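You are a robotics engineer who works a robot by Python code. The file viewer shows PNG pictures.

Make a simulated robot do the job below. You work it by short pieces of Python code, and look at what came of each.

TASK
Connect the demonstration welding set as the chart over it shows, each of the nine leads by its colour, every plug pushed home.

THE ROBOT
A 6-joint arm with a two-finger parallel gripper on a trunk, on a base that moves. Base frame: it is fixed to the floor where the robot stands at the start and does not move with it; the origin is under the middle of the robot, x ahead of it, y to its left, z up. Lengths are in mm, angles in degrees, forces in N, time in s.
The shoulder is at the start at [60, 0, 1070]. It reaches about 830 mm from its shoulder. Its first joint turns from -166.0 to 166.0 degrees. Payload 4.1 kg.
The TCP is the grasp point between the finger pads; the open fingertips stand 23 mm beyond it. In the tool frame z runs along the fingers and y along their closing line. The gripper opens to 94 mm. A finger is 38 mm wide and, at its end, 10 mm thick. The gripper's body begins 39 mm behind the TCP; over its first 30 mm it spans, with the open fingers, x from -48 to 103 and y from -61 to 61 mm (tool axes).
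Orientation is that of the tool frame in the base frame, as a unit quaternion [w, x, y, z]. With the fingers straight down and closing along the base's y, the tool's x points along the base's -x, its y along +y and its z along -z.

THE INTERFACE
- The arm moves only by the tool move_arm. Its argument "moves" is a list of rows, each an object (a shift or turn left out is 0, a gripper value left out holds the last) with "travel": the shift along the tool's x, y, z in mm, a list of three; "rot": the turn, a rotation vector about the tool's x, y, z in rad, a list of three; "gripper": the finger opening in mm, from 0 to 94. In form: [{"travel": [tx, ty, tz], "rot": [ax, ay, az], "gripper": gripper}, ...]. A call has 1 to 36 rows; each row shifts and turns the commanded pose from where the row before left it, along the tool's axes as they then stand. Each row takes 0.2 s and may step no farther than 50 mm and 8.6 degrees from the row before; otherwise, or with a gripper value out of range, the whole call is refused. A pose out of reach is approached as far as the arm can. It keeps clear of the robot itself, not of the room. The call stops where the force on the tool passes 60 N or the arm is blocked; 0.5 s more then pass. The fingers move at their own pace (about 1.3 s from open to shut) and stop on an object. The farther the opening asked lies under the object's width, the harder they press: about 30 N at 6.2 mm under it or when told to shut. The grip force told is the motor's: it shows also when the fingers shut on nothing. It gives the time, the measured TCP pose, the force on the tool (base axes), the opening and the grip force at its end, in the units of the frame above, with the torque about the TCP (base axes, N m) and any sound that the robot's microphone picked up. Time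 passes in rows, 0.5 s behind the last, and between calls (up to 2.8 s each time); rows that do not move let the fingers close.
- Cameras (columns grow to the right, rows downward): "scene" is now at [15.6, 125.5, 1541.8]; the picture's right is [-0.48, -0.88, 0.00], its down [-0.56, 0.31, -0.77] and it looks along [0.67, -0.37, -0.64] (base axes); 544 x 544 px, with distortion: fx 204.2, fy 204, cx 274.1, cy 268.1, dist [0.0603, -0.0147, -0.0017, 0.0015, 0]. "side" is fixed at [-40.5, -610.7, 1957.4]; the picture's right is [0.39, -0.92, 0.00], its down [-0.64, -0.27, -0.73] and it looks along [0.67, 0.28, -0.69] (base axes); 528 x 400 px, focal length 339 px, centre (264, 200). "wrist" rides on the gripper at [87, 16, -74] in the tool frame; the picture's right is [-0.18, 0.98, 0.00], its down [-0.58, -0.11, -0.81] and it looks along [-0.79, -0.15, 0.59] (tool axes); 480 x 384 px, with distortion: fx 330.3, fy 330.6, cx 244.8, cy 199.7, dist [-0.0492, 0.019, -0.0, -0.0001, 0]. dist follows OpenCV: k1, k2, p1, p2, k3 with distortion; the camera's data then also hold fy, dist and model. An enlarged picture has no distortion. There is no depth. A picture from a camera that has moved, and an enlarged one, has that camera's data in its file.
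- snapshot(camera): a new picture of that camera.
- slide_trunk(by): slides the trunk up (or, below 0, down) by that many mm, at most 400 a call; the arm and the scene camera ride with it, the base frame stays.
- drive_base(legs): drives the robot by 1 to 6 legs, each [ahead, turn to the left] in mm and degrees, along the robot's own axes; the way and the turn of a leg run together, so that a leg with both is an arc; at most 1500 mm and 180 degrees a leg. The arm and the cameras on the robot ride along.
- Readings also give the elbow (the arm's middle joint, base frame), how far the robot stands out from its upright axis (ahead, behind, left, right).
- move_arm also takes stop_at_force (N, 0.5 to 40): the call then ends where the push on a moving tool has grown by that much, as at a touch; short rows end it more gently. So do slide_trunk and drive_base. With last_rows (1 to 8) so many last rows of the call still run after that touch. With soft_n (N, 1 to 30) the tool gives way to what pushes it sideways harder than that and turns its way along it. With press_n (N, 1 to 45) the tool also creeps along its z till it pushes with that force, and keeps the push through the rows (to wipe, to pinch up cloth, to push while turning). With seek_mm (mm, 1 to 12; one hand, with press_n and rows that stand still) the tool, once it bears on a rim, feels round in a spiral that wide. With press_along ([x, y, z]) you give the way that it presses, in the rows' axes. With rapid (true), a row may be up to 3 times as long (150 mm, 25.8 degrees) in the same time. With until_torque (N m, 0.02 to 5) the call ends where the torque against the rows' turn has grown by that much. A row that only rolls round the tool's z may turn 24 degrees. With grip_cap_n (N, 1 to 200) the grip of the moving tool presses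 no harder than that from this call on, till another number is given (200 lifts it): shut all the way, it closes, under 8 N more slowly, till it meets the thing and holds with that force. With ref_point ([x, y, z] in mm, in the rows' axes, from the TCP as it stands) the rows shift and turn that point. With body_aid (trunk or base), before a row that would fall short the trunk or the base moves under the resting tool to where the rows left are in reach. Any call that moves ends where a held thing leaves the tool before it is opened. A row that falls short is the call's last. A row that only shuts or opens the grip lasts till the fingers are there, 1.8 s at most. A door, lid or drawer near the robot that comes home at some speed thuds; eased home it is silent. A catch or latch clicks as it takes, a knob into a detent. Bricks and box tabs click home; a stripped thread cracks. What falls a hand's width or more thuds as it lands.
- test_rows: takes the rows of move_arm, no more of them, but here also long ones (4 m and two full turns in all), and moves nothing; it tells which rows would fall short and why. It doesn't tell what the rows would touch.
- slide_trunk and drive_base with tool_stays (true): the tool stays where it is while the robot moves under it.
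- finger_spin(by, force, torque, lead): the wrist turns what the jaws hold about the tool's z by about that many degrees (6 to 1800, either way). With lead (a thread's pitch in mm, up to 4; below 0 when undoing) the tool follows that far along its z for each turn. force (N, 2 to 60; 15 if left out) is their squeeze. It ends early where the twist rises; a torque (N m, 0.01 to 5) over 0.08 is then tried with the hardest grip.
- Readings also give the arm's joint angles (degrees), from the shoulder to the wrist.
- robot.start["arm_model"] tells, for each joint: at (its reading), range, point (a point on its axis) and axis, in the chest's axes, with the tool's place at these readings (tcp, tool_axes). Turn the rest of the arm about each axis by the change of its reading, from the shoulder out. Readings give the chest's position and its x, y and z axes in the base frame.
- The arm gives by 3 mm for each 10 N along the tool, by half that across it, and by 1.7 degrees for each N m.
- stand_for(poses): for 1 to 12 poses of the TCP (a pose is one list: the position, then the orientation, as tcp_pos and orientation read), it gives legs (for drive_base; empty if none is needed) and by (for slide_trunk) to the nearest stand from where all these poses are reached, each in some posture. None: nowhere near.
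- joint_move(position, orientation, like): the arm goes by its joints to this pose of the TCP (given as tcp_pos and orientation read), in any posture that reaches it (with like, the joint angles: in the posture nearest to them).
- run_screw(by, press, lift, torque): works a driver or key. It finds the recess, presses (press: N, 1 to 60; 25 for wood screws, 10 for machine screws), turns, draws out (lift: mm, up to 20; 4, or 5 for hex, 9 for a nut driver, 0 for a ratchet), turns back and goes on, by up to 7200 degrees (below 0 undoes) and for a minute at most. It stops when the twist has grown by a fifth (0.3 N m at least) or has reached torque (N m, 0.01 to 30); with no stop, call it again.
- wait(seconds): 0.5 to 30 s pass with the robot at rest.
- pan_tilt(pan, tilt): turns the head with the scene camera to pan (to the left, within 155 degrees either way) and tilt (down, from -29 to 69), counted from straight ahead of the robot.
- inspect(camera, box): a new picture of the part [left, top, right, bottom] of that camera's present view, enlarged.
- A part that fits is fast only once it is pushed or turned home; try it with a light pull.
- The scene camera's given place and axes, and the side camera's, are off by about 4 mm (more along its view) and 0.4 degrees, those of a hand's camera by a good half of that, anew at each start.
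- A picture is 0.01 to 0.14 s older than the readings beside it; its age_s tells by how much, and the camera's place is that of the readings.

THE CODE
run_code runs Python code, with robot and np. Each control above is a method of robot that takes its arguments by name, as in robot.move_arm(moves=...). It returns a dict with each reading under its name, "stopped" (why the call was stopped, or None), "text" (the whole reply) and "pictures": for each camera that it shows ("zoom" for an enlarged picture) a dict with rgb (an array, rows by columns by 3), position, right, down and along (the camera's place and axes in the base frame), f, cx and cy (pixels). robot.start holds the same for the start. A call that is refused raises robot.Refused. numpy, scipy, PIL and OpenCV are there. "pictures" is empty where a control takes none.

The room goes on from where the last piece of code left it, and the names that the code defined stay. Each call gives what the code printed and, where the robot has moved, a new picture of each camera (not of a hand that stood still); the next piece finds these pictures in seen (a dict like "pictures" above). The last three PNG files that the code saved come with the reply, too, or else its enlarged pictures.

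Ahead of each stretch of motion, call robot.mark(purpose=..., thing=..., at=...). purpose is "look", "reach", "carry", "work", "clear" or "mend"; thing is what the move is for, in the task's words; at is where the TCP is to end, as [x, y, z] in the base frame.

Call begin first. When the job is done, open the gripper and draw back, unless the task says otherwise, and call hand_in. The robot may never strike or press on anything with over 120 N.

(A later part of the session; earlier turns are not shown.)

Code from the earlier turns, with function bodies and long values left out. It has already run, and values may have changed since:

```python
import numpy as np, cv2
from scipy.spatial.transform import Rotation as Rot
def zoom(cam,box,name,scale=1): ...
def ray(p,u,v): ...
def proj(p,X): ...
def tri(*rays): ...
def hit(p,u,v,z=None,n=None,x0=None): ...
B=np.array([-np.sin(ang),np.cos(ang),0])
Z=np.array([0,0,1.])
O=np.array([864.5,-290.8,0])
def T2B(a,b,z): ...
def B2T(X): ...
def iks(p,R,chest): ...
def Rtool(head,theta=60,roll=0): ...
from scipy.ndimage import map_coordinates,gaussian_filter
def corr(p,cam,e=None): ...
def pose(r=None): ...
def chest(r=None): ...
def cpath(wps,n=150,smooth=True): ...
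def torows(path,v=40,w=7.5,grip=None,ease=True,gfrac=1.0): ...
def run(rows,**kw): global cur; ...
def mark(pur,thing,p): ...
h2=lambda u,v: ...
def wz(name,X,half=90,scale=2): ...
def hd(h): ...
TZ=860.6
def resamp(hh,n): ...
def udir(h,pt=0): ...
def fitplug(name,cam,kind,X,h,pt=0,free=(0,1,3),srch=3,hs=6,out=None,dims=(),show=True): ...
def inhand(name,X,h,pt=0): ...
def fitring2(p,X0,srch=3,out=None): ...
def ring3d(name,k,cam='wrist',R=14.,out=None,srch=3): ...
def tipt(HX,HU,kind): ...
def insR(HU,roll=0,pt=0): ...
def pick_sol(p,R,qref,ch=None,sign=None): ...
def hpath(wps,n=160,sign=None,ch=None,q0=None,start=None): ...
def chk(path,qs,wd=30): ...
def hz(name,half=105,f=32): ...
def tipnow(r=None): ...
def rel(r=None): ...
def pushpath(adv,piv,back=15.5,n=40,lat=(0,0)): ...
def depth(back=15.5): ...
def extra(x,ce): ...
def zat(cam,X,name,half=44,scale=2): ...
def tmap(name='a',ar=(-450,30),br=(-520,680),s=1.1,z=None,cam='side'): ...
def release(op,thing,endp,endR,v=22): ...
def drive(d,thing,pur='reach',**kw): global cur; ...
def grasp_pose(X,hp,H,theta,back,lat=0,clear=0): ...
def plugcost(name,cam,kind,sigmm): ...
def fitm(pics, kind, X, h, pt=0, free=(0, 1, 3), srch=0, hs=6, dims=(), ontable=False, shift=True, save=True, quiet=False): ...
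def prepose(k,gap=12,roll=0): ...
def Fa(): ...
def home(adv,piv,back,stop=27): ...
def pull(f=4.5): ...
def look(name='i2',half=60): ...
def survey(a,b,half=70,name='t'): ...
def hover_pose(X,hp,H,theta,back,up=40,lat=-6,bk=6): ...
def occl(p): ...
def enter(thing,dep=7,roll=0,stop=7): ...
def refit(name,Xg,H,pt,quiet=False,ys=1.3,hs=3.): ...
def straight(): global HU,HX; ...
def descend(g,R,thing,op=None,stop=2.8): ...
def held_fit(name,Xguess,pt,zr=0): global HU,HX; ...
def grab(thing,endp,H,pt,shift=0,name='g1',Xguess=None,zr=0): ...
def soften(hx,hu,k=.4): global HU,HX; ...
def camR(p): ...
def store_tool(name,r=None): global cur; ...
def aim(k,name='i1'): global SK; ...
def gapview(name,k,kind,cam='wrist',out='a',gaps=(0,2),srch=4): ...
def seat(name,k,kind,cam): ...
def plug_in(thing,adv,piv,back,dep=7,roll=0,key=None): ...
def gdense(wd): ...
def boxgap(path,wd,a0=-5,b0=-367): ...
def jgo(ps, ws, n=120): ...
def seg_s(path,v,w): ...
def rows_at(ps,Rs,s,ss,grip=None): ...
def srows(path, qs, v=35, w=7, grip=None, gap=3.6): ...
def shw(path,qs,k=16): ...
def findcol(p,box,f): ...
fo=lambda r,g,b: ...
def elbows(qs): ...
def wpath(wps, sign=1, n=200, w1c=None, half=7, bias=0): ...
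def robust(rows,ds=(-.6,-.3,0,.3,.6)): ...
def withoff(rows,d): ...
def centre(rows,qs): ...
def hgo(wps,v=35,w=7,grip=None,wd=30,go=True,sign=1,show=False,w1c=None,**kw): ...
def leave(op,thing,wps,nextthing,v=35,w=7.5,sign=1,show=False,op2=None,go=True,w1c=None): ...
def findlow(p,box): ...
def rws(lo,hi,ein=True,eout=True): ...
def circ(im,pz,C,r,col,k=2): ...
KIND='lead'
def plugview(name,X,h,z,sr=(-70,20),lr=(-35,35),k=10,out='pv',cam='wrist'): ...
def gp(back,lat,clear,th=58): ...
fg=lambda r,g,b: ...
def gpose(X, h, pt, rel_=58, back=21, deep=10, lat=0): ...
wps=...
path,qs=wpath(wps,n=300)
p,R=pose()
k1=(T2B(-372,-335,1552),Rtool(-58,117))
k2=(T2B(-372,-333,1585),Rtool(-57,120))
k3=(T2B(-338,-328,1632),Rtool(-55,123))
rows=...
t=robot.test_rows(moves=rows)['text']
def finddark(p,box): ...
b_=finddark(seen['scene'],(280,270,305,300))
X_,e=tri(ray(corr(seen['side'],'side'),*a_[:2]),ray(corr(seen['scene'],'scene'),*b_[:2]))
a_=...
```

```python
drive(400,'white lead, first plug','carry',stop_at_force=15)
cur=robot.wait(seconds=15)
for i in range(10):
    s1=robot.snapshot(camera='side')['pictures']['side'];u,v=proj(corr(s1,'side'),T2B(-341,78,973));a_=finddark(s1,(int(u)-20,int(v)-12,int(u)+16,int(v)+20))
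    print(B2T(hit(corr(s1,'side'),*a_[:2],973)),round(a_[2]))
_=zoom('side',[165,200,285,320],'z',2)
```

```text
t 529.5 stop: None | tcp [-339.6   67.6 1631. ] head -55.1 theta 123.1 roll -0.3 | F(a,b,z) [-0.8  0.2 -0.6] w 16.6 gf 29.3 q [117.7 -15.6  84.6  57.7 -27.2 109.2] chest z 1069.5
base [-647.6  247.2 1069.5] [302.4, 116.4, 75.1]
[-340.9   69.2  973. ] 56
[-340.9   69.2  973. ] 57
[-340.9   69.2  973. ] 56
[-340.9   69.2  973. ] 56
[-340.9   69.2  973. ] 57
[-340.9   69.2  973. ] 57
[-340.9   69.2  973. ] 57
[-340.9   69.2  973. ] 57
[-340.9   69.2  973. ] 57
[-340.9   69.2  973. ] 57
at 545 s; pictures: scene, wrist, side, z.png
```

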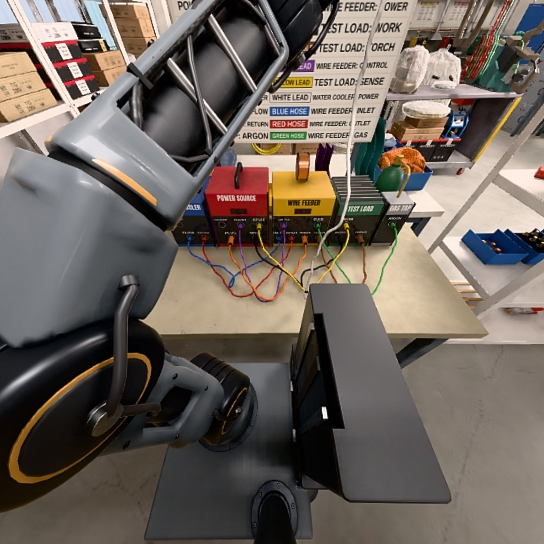

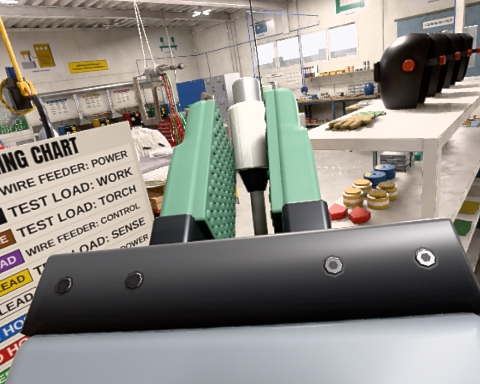

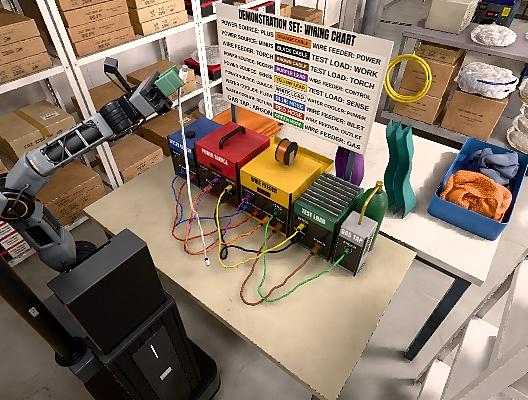

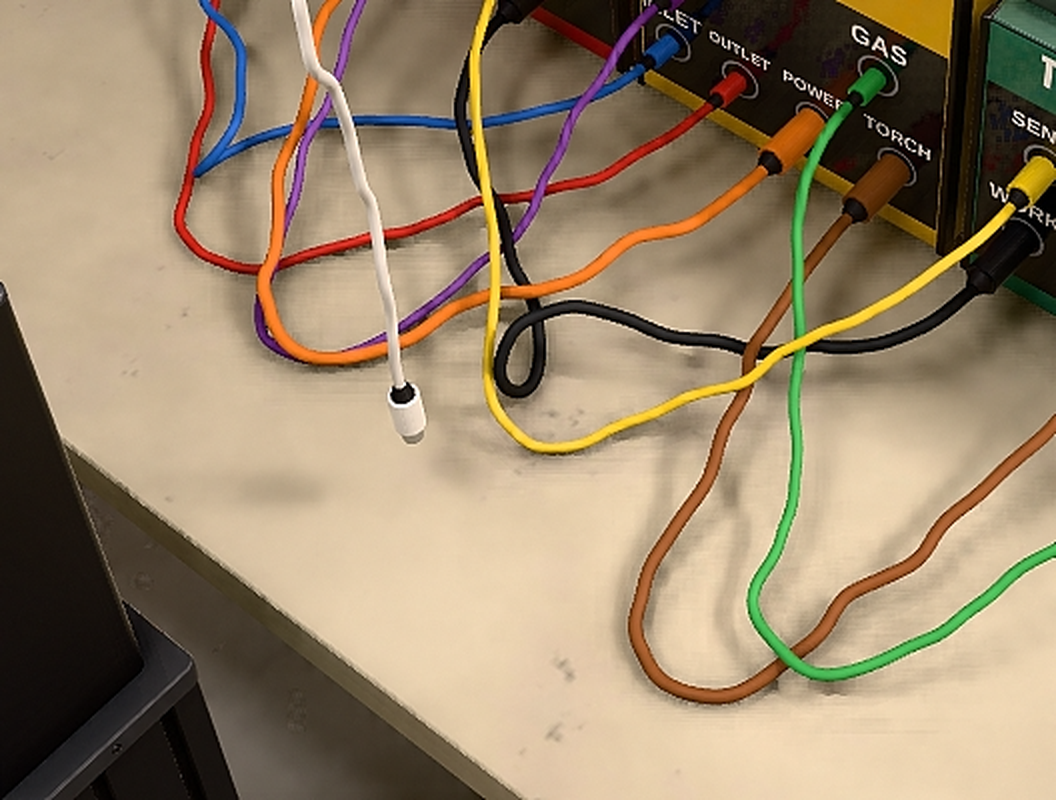

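```python
pre=prepose('WC.POWER',roll=0);print(iks(*pre,chest()))
wps=[(T2B(-356,68,1560),Rtool(-62,117)),(T2B(-356,150,1502),Rtool(-72,108)),(T2B(-330,290,1425),Rtool(-72,98)),(T2B(-275,430,1305),Rtool(-48,84)),(T2B(-195,540,1160),Rtool(-20,68)),(T2B(-110,586,1052),None),pre]
path,qs=wpath(wps,n=400);chk(path,qs,17);shw(path,qs,32)
hp_=np.array(seen['scene']['position']);e=elbows(qs[::8]);d=np.linalg.norm(e-hp_,axis=1);print(d.min(),B2T(e[d.argmin()]),B2T(hp_))
print(robot.test_rows(moves=torows(path,45,8))['text'])
```

```text
[array([ 57.5,  40.7,  86.3, -84.8,  26.2, -75.9]), array([ 57.5,  40.7,  86.3,  95.2, -26.2, 104.1])]
panel gap f/b, table gap f/b [ 24.   45.3 118.8 137.9] limit margin 13.2 j1 max 118 end q [ 57.5  40.7  86.3  95.2 -26.2 104.1]
[[-339.6   68.1 1631.1  -55.2  123.1  118.   -15.7   84.7   57.5  -26.8  109.5]
 [-356.1   68.3 1558.5  -62.2  116.9  114.6  -21.8   99.8   61.6  -38.3  105.4]
 [-356.8  127.8 1514.1  -71.2  110.6   95.6  -23.5  105.7   70.9  -64.3   90.6]
 [-351.   194.9 1476.8  -73.1  103.6   78.1  -21.3  107.    76.7  -84.6   88.9]
 [-337.5  261.2 1442.7  -74.6   99.5   65.3  -15.   105.6   80.4  -99.6   90.5]
 [-320.6  321.4 1402.5  -66.5   95.5   55.7  -11.8  107.4   85.5 -101.2   93.5]
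 [-300.   377.8 1356.1  -56.4   89.    49.    -7.8  108.1   92.4  -97.2  100.4]
 [-275.7  428.7 1306.4  -48.2   84.1   45.3   -2.1  108.1   96.5  -91.2  106.3]
 [-249.1  475.5 1253.6  -37.6   79.8   43.6    3.2  109.1   97.4  -81.   109.7]
 [-219.   517.8 1197.8  -25.9   72.8   44.3    8.4  109.    97.9  -66.5  112.3]
 [-182.3  549.  1141.9  -17.7   66.    47.    15.8  105.8   98.   -53.5  112.8]
 [-139.1  575.  1085.2  -10.4   60.3   50.5   25.4   99.6   97.4  -42.1  110.8]
 [ -89.3  589.1 1031.6   -3.1   56.3   54.9   35.6   91.1   96.   -31.1  106.7]
 [ -62.5  589.  1008.2    0.2   55.2   57.5   40.7   86.3   95.2  -26.2  104.1]]
184.37587926908165 [-707.3  286.9 1377.4] [-734.   186.9 1530. ]
every row is in reach
at 545 s; pictures: scene, wrist, side
```

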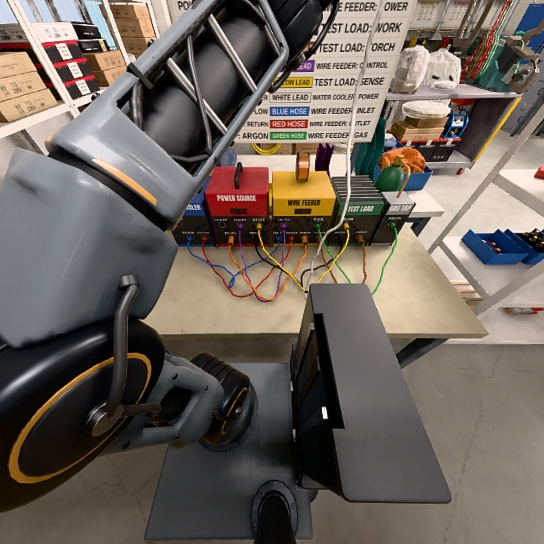

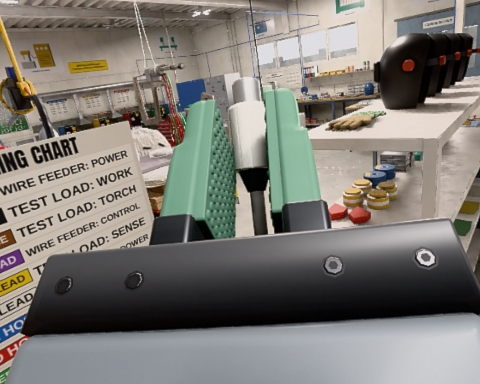

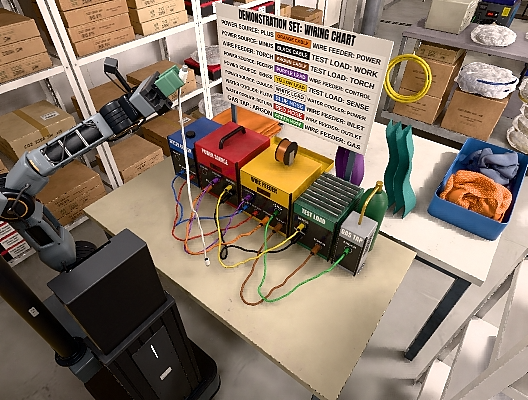

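```python
ps_,Rs_,s_=seg_s(path,36,8);k=np.interp((ps_-O)@B,[60,75,150,600],[2.3,2.3,1,1]);s2=np.r_[0,np.cumsum(np.diff(s_)*k[1:])]
rows=rws(0,s2[-1]);print(len(rows))
mark('carry','white lead, first plug',pre[0]);run(rows)
if np.linalg.norm(pose()[0]-pre[0])<8: hx,hu=aim('WC.POWER')
_=zoom('side',[140,160,280,310],'z',2)
```

```text
33
t 551.6 stop: None | tcp [ -60.3  589.7 1009. ] head 0.4 theta 55.1 roll 0.2 | F(a,b,z) [-0.4 -0.5 -0.1] w 16.6 gf 30.2 q [ 57.6  40.8  85.8  95.7 -25.9 103.6] chest z 1069.5
   >> joints allow a turn about the tool's z of: [70.0, -270.0]
i1 WC.POWER on plane [ -8.8 590.1 988.3] r 13.74 hw 1.23 score 51 by size [ -8.7 590.1 988.2]
i1 [1.4, -0.07, 35.81] [0.571, -0.005, 0.821] corner ahead of barrel -0.5 score 3.97
tip moved in hand [-0.2 -0.4 -0.3] tip rel [-8.4 -0.6  2.1]
at 552 s; pictures: scene, wrist, side, i1.png, z.png
```

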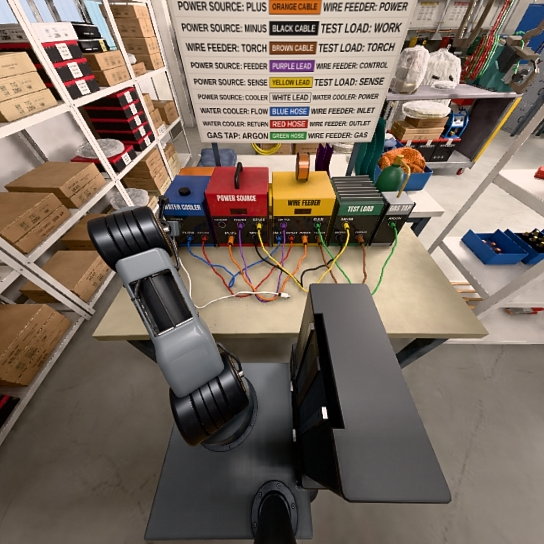

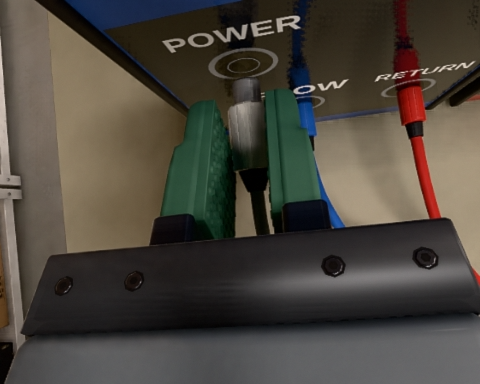

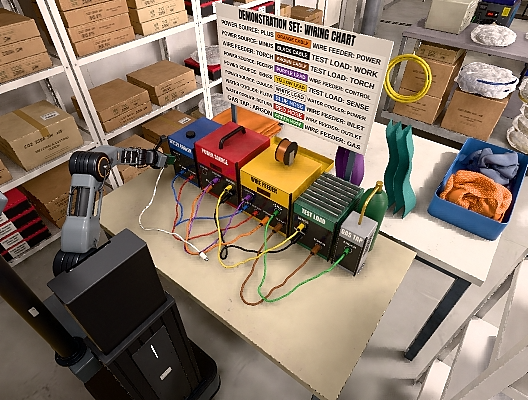

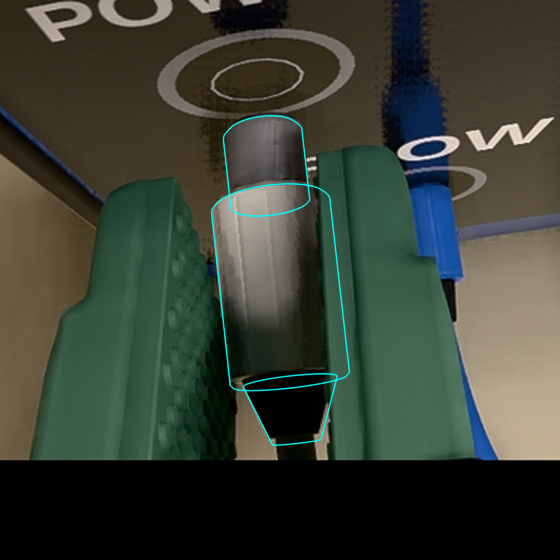

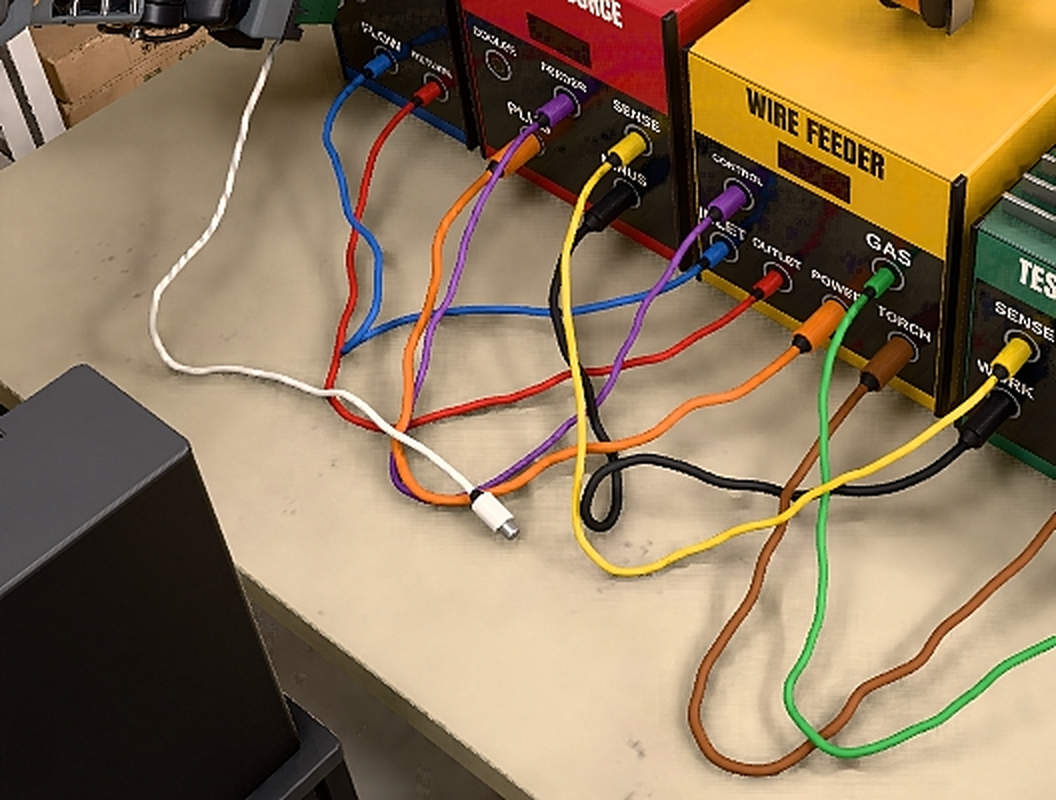

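```python
soften(hx,hu)
plug_in('white lead, first plug',16.5,7,21,dep=5,roll=0,key='WC.POWER')
survey(-300,175,70)
```

```text
t 553.4 stop: None | tcp [ -47.8  591.  1007.1] head -0.2 theta 55.1 roll -0.1 | F(a,b,z) [-4.7 -1.5  0.9] w 16.6 gf 30.0 q [ 58.1  42.9  82.4  98.8 -26.2 100.1] chest z 1069.5
   >> joints allow a turn about the tool's z of: [70.0, -270.0]
tip rel [ 2.3  0.9 -0.8]
t 555.1 stop: None | tcp [ -41.4  590.4 1006.4] head -0.2 theta 61.5 roll -0.3 | F(a,b,z) [-19.8  -4.1   0.9] w 16.6 gf 30.3 q [ 58.1  44.7  82.9  81.3 -28.4 116.4] chest z 1068.4
   >> joints allow a turn about the tool's z of: [50.0, -290.0]
   >> heard: snap
depth [10.8  0.3 -0.3] [0.0, 0.41, -0.11]
t 556.3 stop: None | tcp [ -41.9  590.3 1005.9] head 0.0 theta 62.4 roll -0.0 | F(a,b,z) [ 4.2  0.6 -0.1] w 16.3 gf 30.4 q [ 57.8  44.2  84.2  77.9 -29.  120. ] chest z 1070.0
   >> mean force: [3.78, -0.13, -0.11]
   >> joints allow a turn about the tool's z of: [50.0, -290.0]
[ 0.8 -0.7]
at 556 s; pictures: scene, wrist, side, i2.png, survey_t.png
```

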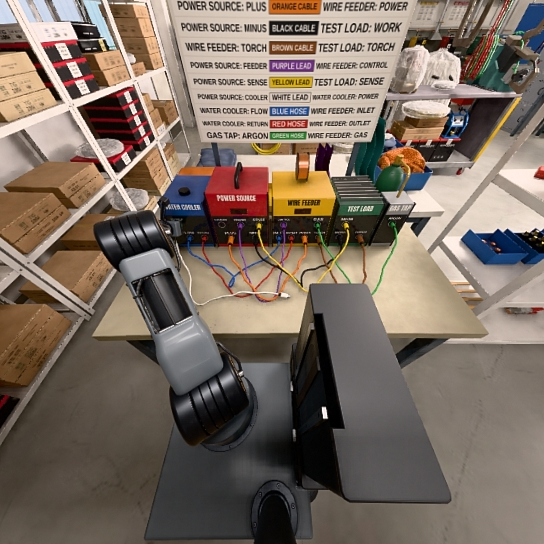

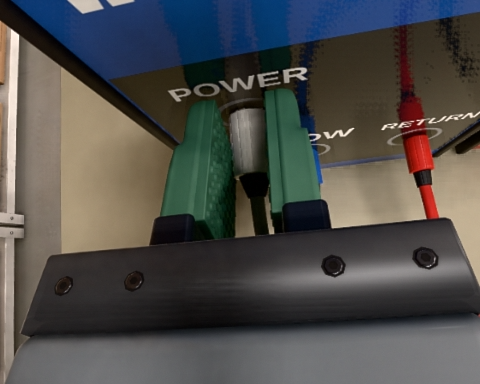

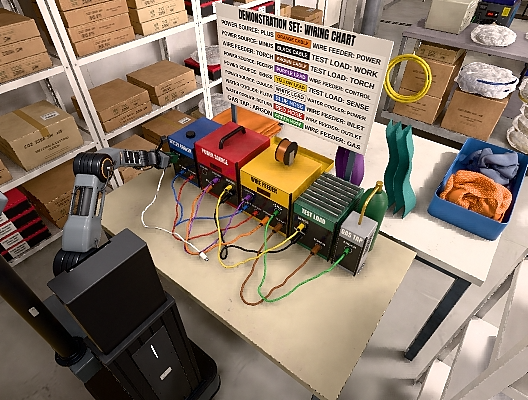

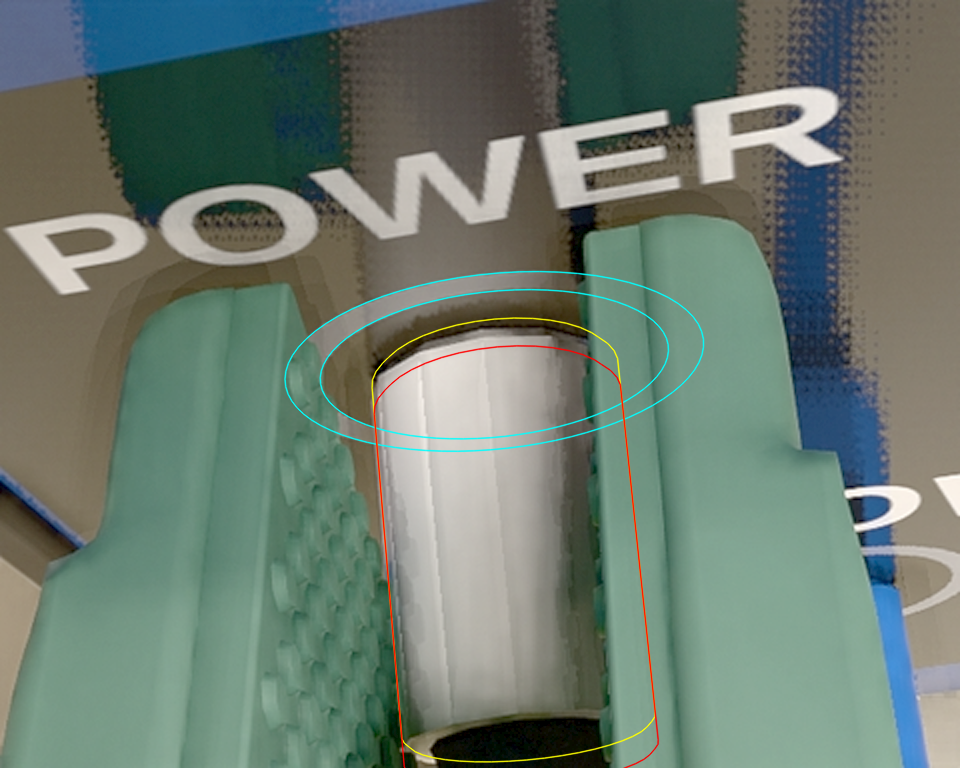

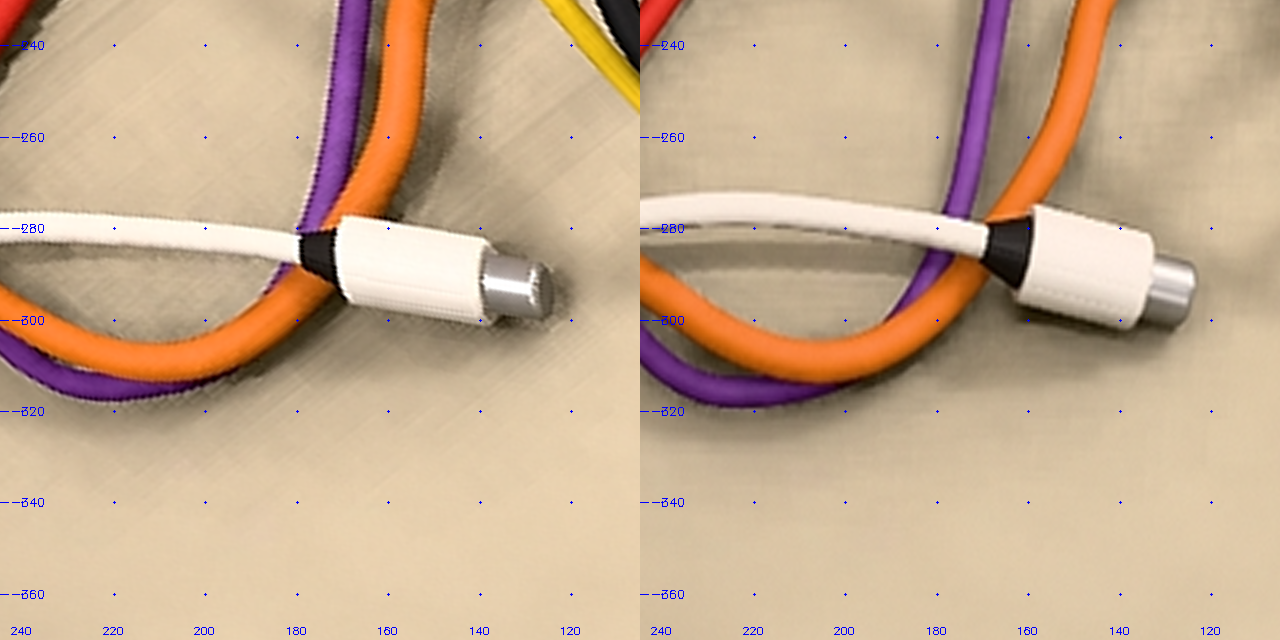

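```python
Xb,hb,pb_=fitm([('t1','side'),('t2','scene')],KIND,T2B(-294,135.5,TZ+8.85),-93,-16,free=(0,1,3,4),srch=1.5,hs=3,ontable=True)
g,Rg=gpose(Xb,hb,pb_,back=21,deep=9);print(B2T(g),iks(g,Rg,chest()))
for roll in(0,-5,-10):
    pre=prepose('PS.COOLER',roll=roll);print(roll,[q for q in iks(*pre,chest()) if q[3]>0],[q for q in iks(pre[0]+hd(0)*26,pre[1]@Rot.from_rotvec([0,np.radians(7),0]).as_matrix(),chest()) if q[3]>0])
```

```text
t1 barrel front [-292.6  137.   869.5] head -95.0 pitch -13.4 score 10.95 {} [1.5 0.3]
[-290.4  162.4  894.9] [array([ 93.3,  32.3, 123.8, -66.4,  50. , -31.9]), array([ 93.3,  32.3, 123.8, 113.6, -50. , 148.1])]
0 [array([ 77. ,  30. , 105.1,  48.3, -14.2, 140. ])] [array([ 77.5,  34.1, 101.8,  32.8, -20.7, 154.8])]
-5 [array([ 75.7,  30.4, 104.5,  59. , -16.9, 126.3])] [array([ 76.4,  34.5, 101.3,  40.8, -22.2, 143.4])]
-10 [array([ 74.5,  30.9, 103.9,  66. , -20.1, 116.3])] [array([ 75.3,  34.9, 100.8,  47.4, -24.2, 133.4])]
at 556 s; pictures: fit_t1.png
```

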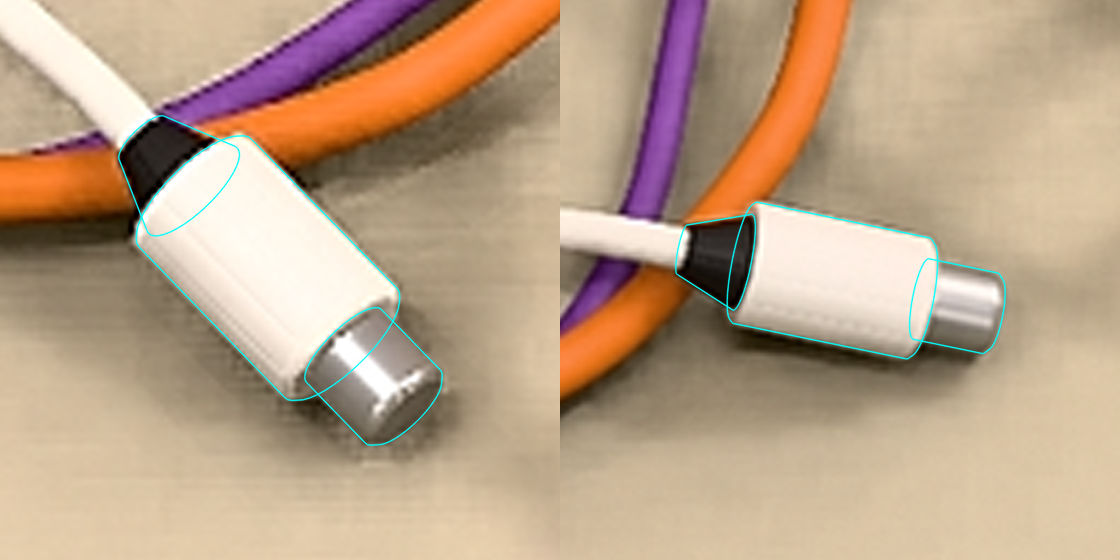

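```python
hv=(g+Z*38-hd(hb)*8+hd(hb+90)*-4,Rg)
wps=[(T2B(-125,535,1070),None),(T2B(-225,360,1055),None),(T2B(-280,220,1000),None),hv]
leave(28,'white lead, first plug',wps,'white lead, second plug',show=True,v=38)
wz('k1',Xb-hd(hb)*15,100)
X,h_,pt_=fitm([('k1','wrist'),('t1','side'),('t2','scene')],KIND,Xb,hb,pb_,free=(0,1,3,4),srch=3,hs=3,ontable=True)
plugview('k1',X,h_,TZ+6,sr=(-60,20))
```

```text
panel gap f/b, table gap f/b [ 2.6 38.  42.6 75.6] limit margin 13.4 j1 max 92 end q [ 92.   25.7 125.2 118.3 -52.8 142.4]
[[ -40.7  589.7 1007.1   -0.1   62.4   57.8   44.    84.2   78.   -29.   119.9]
 [ -77.5  579.8 1047.    -1.5   61.8   56.3   34.5   93.    82.4  -30.4  118. ]
 [-118.9  541.5 1069.4   -6.    59.8   56.7   24.4  104.    86.7  -32.1  118.1]
 [-152.9  499.4 1069.   -11.7   57.    58.    17.7  112.7   90.9  -34.   118.4]
 [-182.3  449.  1065.3  -19.3   54.4   60.7   11.9  120.3   95.1  -36.   119.2]
 [-208.4  395.6 1059.7  -28.6   52.1   64.6    7.4  126.3   99.2  -38.3  120.6]
 [-232.3  344.2 1052.2  -39.4   50.1   69.2    4.4  130.6  103.3  -40.8  122.8]
 [-254.6  290.8 1036.7  -52.2   47.8   75.2    4.1  133.2  107.2  -43.5  125.9]
 [-273.2  240.5 1013.3  -66.7   45.7   81.8    7.4  133.3  111.1  -46.4  130.2]
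 [-285.9  200.6  981.   -81.2   44.4   87.5   14.5  130.6  114.9  -49.6  135.8]
 [-293.7  170.7  932.9  -95.    44.6   92.    25.7  125.2  118.3  -52.8  142.4]]
t 557.8 stop: None | tcp [ -41.2  588.9 1004.8] head -0.1 theta 62.4 roll -0.0 | F(a,b,z) [ 0.  -0.4  0.8] w 28.4 gf 0.0 q [ 57.9  44.3  84.   78.2 -29.  119.7] chest z 1070.0
   >> mean force: [-0.11, -0.11, 0.21]
   >> joints allow a turn about the tool's z of: [50.0, -290.0]
t 561.9 stop: None | tcp [-296.6  170.4  933.6] head -95.3 theta 44.8 roll -0.1 | F(a,b,z) [ 0.2 -0.1  1. ] w 28.4 gf 0.1 q [ 92.1  25.5 125.4 118.4 -53.  142.5] chest z 1070.0
   >> joints allow a turn about the tool's z of: [30.0, -310.0]
k1 barrel front [-293.8  133.2  869.5] head -94.1 pitch -15.1 score 15.92 {} [-1.7 -2.6 -2.4 -0.7]
at 562 s; pictures: scene, wrist, side, fit_k1.png, pv.png
```

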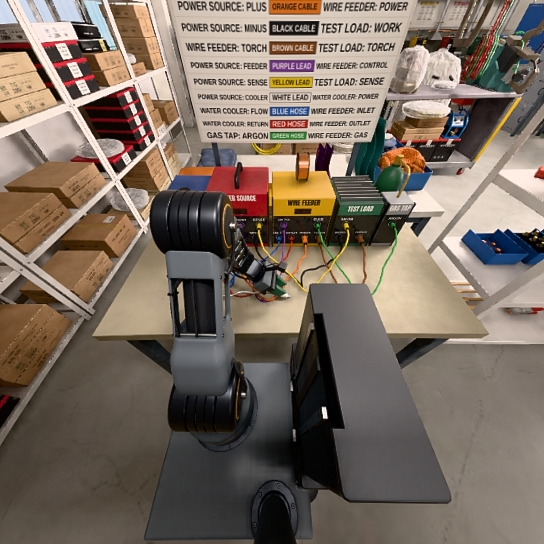

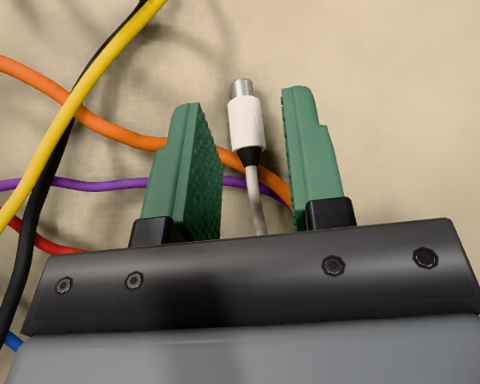

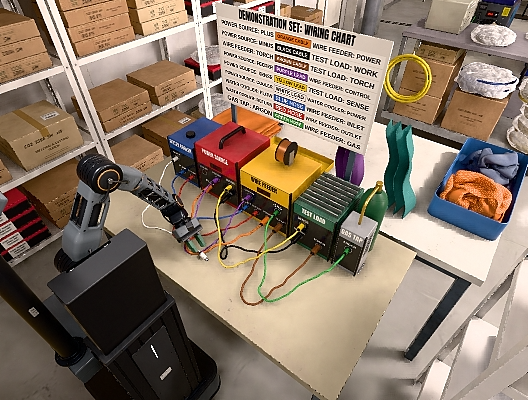

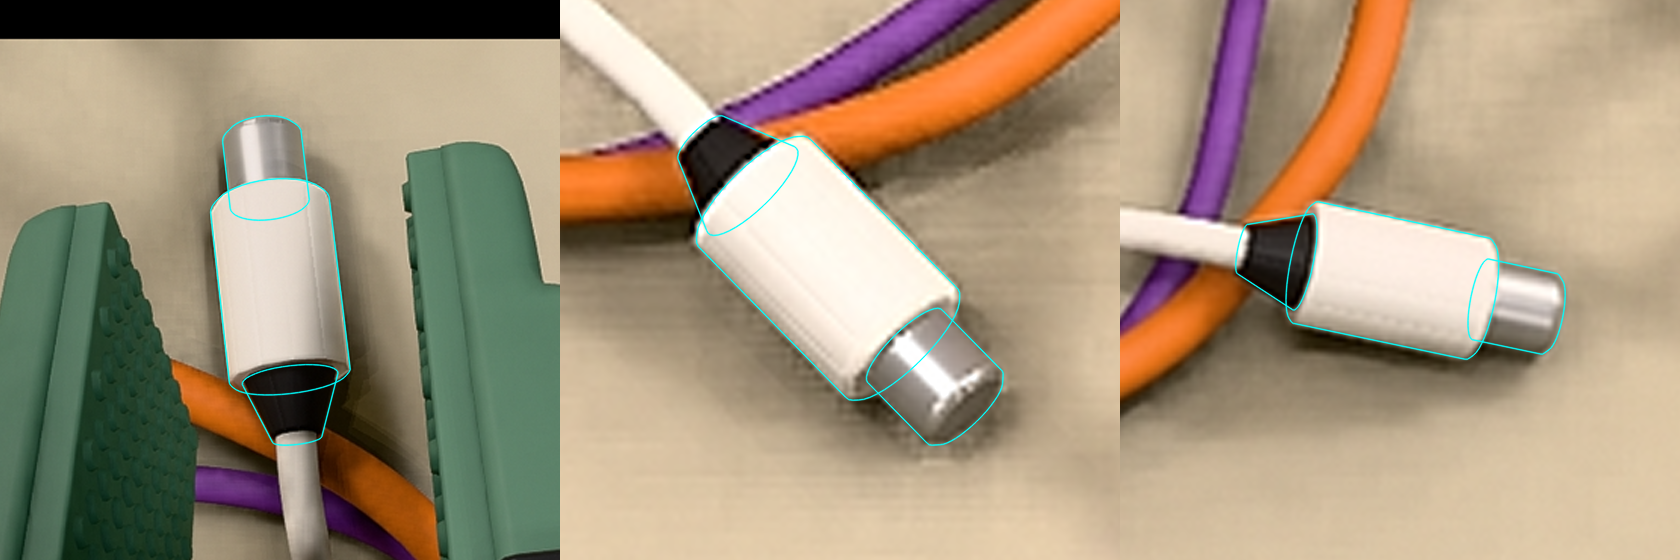

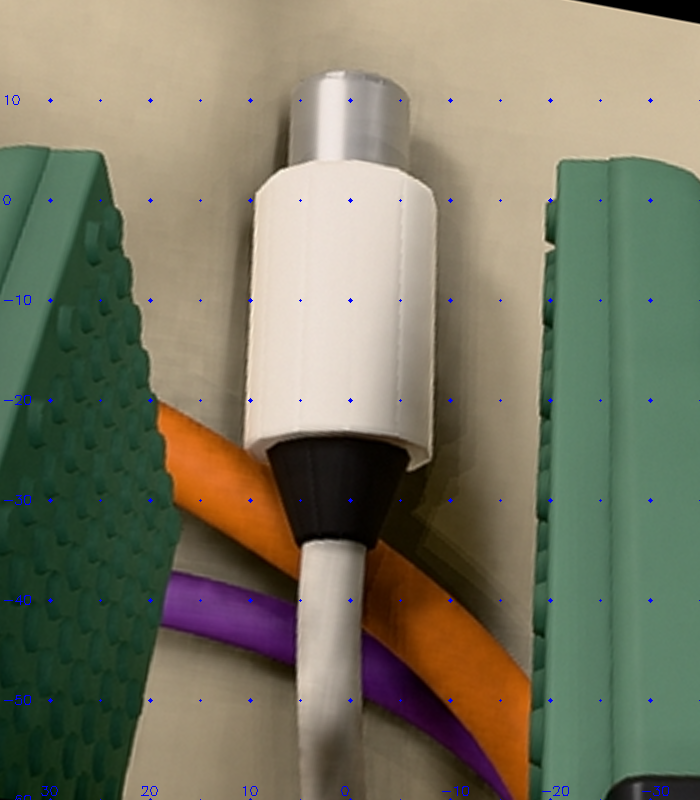

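```python
ptw=-14.5
g,Rg=gpose(X,h_,ptw,back=20.5,deep=8.3,lat=-.5)
mark('reach','white lead, second plug',g)
run(torows(cpath([pose(),(g+Z*20,Rg),(g,Rg)]),5,3,grip=23,ease=True),stop_at_force=3.5);d=pose()[0]-g;print(d@hd(h_),d@hd(h_+90),d[2])
if cur['stopped'] is None or d[2]<1.5:
    z1=pose()[0][2]
    mark('carry','white lead, second plug',T2B(-40,409,1005));run([{'gripper':0},{'gripper':0}])
    wz('g1',X-hd(h_)*5,105);p,R=pose();t_=np.arccos(-R[2,2]);zt=np.mean([z1,p[2],g[2]]);print(z1,p[2],g[2])
    zr=X[2]-(zt-23*np.cos(t_)-18.3*np.sin(t_)+8.85);held_fit('g1',X,ptw,zr);straight()
zat('side',X-hd(h_)*8,'t1')
```

```text
t 564.4 stop: None | tcp [-291.   160.2  897. ] head -93.6 theta 43.8 roll -0.1 | F(a,b,z) [0.4 0.  1.4] w 23.8 gf 0.2 q [ 93.8  31.4 124.4 113.2 -48.9 146.8] chest z 1070.0
   >> joints allow a turn about the tool's z of: [20.0, -320.0]
-2.860656958080316 1.3807009432659139 1.0346651484051108
t 565.5 stop: None | tcp [-290.9  160.   897. ] head -93.8 theta 44.0 roll 0.1 | F(a,b,z) [ 0.8 -0.4  3.3] w 16.4 gf 30.3 q [ 93.8  31.4 124.5 112.9 -48.8 147.2] chest z 1070.1
   >> mean force: [0.83, -0.89, 1.55]
   >> joints allow a turn about the tool's z of: [20.0, -320.0]
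897.0 897.7810006767405 895.9653348515949
g1 [-0.58, -0.22, 37.55] [0.524, -0.02, 0.852] corner ahead of barrel -2.1 score 4.91
at 566 s; pictures: scene, wrist, side, g1.png, t1.png
```

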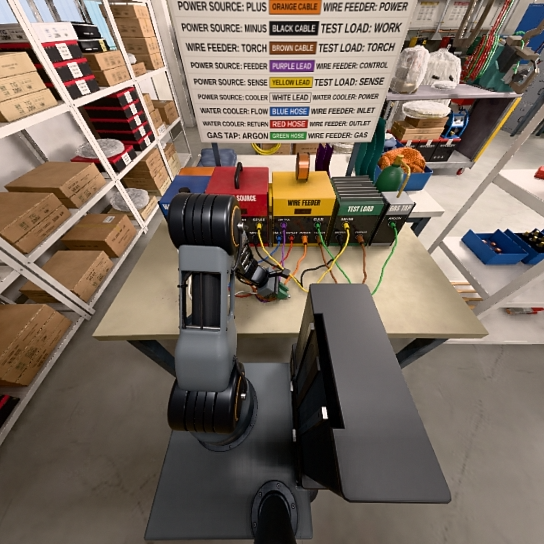

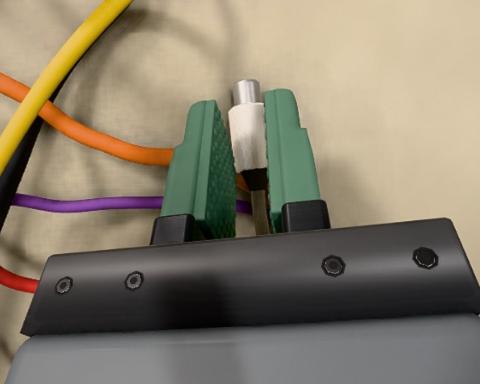

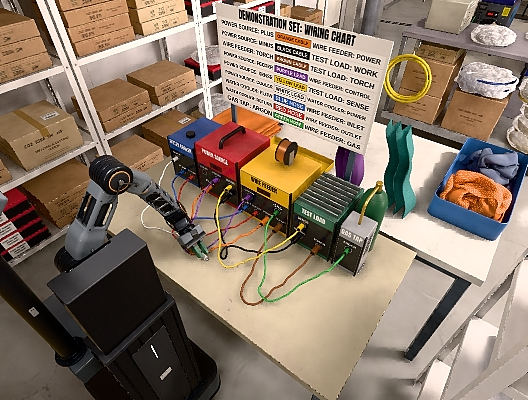

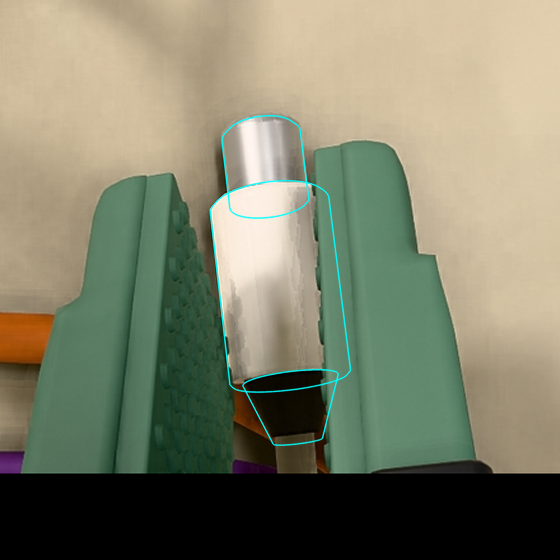

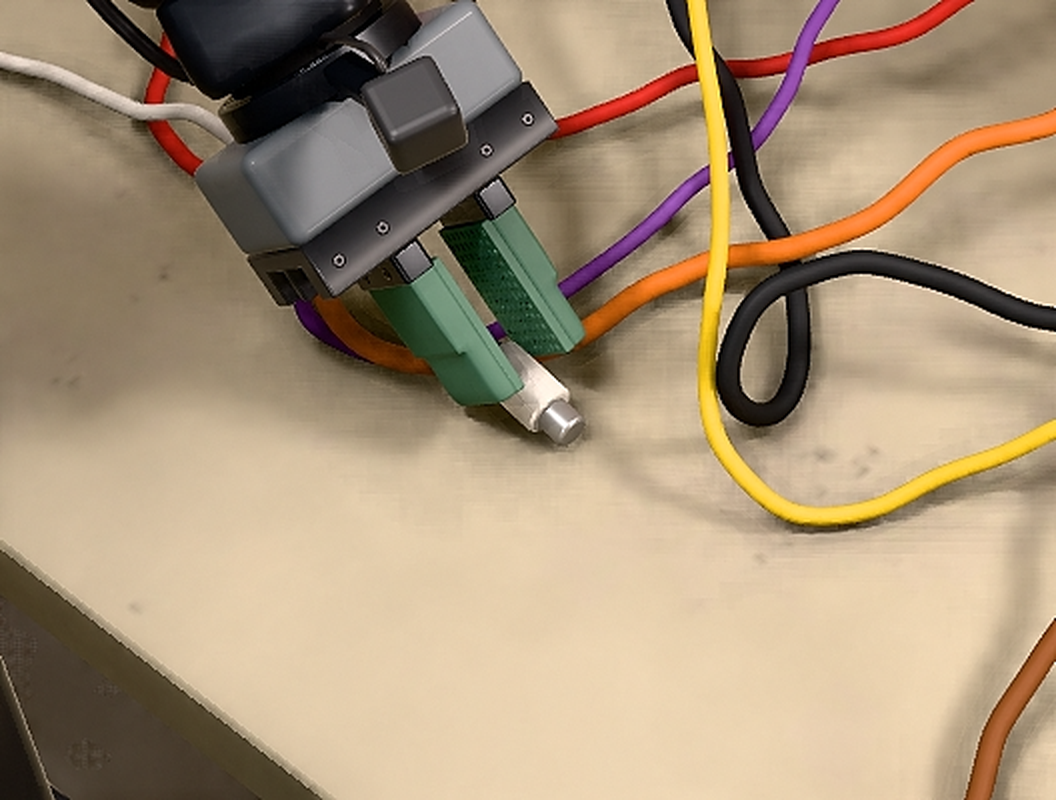

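```python
pre=prepose('PS.COOLER',roll=-6);p,R=pose()
wps=[(p+Z*40,R),(T2B(-265,235,1020),None),(T2B(-195,355,1060),None),(T2B(-110,408,1040),None),pre]
mark('carry','white lead, second plug',pre[0])
hgo(wps,v=27,w=6.5,wd=17,show=True)
if np.linalg.norm(pose()[0]-pre[0])<8: hx,hu=aim('PS.COOLER')
```

```text
panel gap f/b, table gap f/b [25.2 52.8  7.4 41.4] limit margin 17.5 j1 max 94 end q [ 75.4  30.5 106.1  49.1 -20.6 135.4]
[[-291.6  159.   897.8  -93.7   43.9   94.1   31.3  124.6  112.7  -48.7  147.2]
 [-291.5  159.4  943.   -93.6   43.9   94.    23.7  125.5  117.3  -51.3  139.9]
 [-284.3  182.2  981.2  -88.5   44.4   90.4   16.2  128.   116.7  -51.1  138.8]
 [-270.5  221.6 1012.   -79.9   45.8   84.2   10.6  129.4  115.1  -50.5  137.9]
 [-254.9  258.5 1031.8  -70.8   47.7   78.8    7.9  129.5  112.1  -49.3  137.1]
 [-234.9  300.3 1048.2  -59.9   50.4   73.4    7.   128.4  107.4  -47.4  136.5]
 [-209.8  339.4 1058.5  -48.4   53.6   69.7    8.3  126.2  100.7  -44.5  136.1]
 [-178.3  368.9 1058.6  -37.2   56.6   68.5   12.1  122.7   91.8  -40.5  135.8]
 [-139.   395.7 1049.5  -25.1   59.    68.9   17.9  117.7   80.2  -35.2  135.6]
 [ -99.3  410.4 1035.1  -12.6   60.1   71.4   23.8  112.3   65.8  -28.5  135.5]
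 [ -62.8  411.2 1008.9    0.2   58.6   75.4   30.5  106.1   49.1  -20.6  135.4]]
t 570.3 stop: None | tcp [ -62.1  411.6 1007.9] head 0.3 theta 58.5 roll -5.7 | F(a,b,z) [ 0.1  0.2 -0.3] w 16.2 gf 30.2 q [ 75.4  30.7 105.9  48.6 -20.4 136. ] chest z 1070.0
   >> joints allow a turn about the tool's z of: [30.0, -310.0]
i1 PS.COOLER on plane [ -8.  410.1 988.5] r 13.58 hw 1.22 score 72 by size [ -7.1 410.1 986.8]
i1 [-0.58, 0.06, 37.56] [0.525, -0.015, 0.851] corner ahead of barrel -2.1 score 3.73
tip moved in hand [ 0.  -0.4 -0. ] tip rel [-10.5   0.5  -1.2]
at 570 s; pictures: scene, wrist, side, i1.png
```

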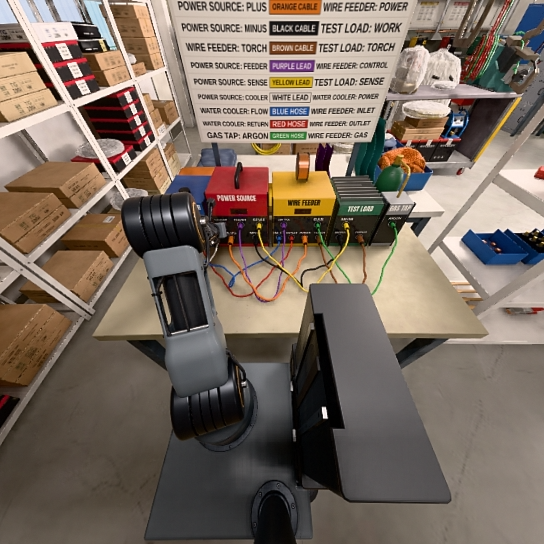

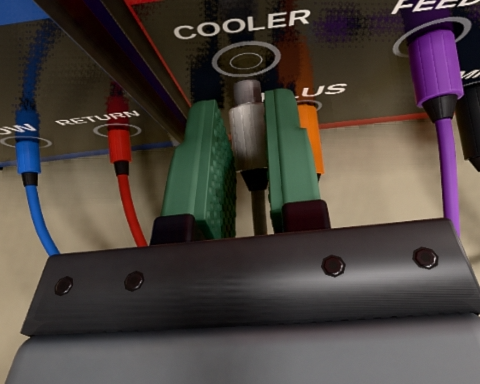

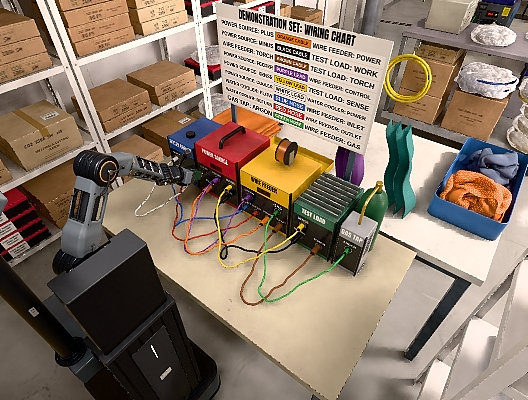

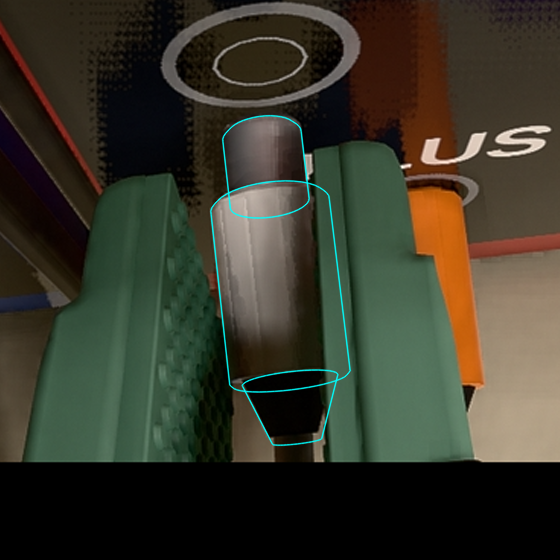

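```python
soften(hx,hu)
plug_in('white lead, second plug',16.5,4,21,dep=5,roll=-6,key='PS.COOLER')
```

```text
t 572.0 stop: None | tcp [ -48.8  411.5 1009. ] head -0.1 theta 58.1 roll -6.2 | F(a,b,z) [-4.7  0.9 -1.8] w 16.2 gf 30.2 q [ 75.6  32.4 102.3  54.3 -19.4 130.1] chest z 1070.0
   >> joints allow a turn about the tool's z of: [40.0, -300.0]
tip rel [ 1.4 -0.8  0.8]
t 573.7 stop: None | tcp [ -42.5  413.  1008.7] head -0.1 theta 61.8 roll -6.0 | F(a,b,z) [-18.3  -0.6   0.8] w 16.1 gf 29.8 q [ 76.   34.1 101.5  44.9 -22.  138.9] chest z 1069.3
   >> joints allow a turn about the tool's z of: [30.0, -310.0]
   >> heard: snap
depth [9.1 0.8 1.5] [0.1, 0.45, -0.01]
t 574.8 stop: None | tcp [ -42.8  412.9 1008.2] head -0.3 theta 62.6 roll -6.1 | F(a,b,z) [ 2.7  0.5 -0.3] w 16.4 gf 30.2 q [ 75.8  33.7 102.6  42.1 -23.5 141.9] chest z 1069.8
   >> mean force: [3.18, -0.09, -0.6]
   >> joints allow a turn about the tool's z of: [30.0, -310.0]
[-1.2  0.6]
at 575 s; pictures: scene, wrist, side, i2.png
```

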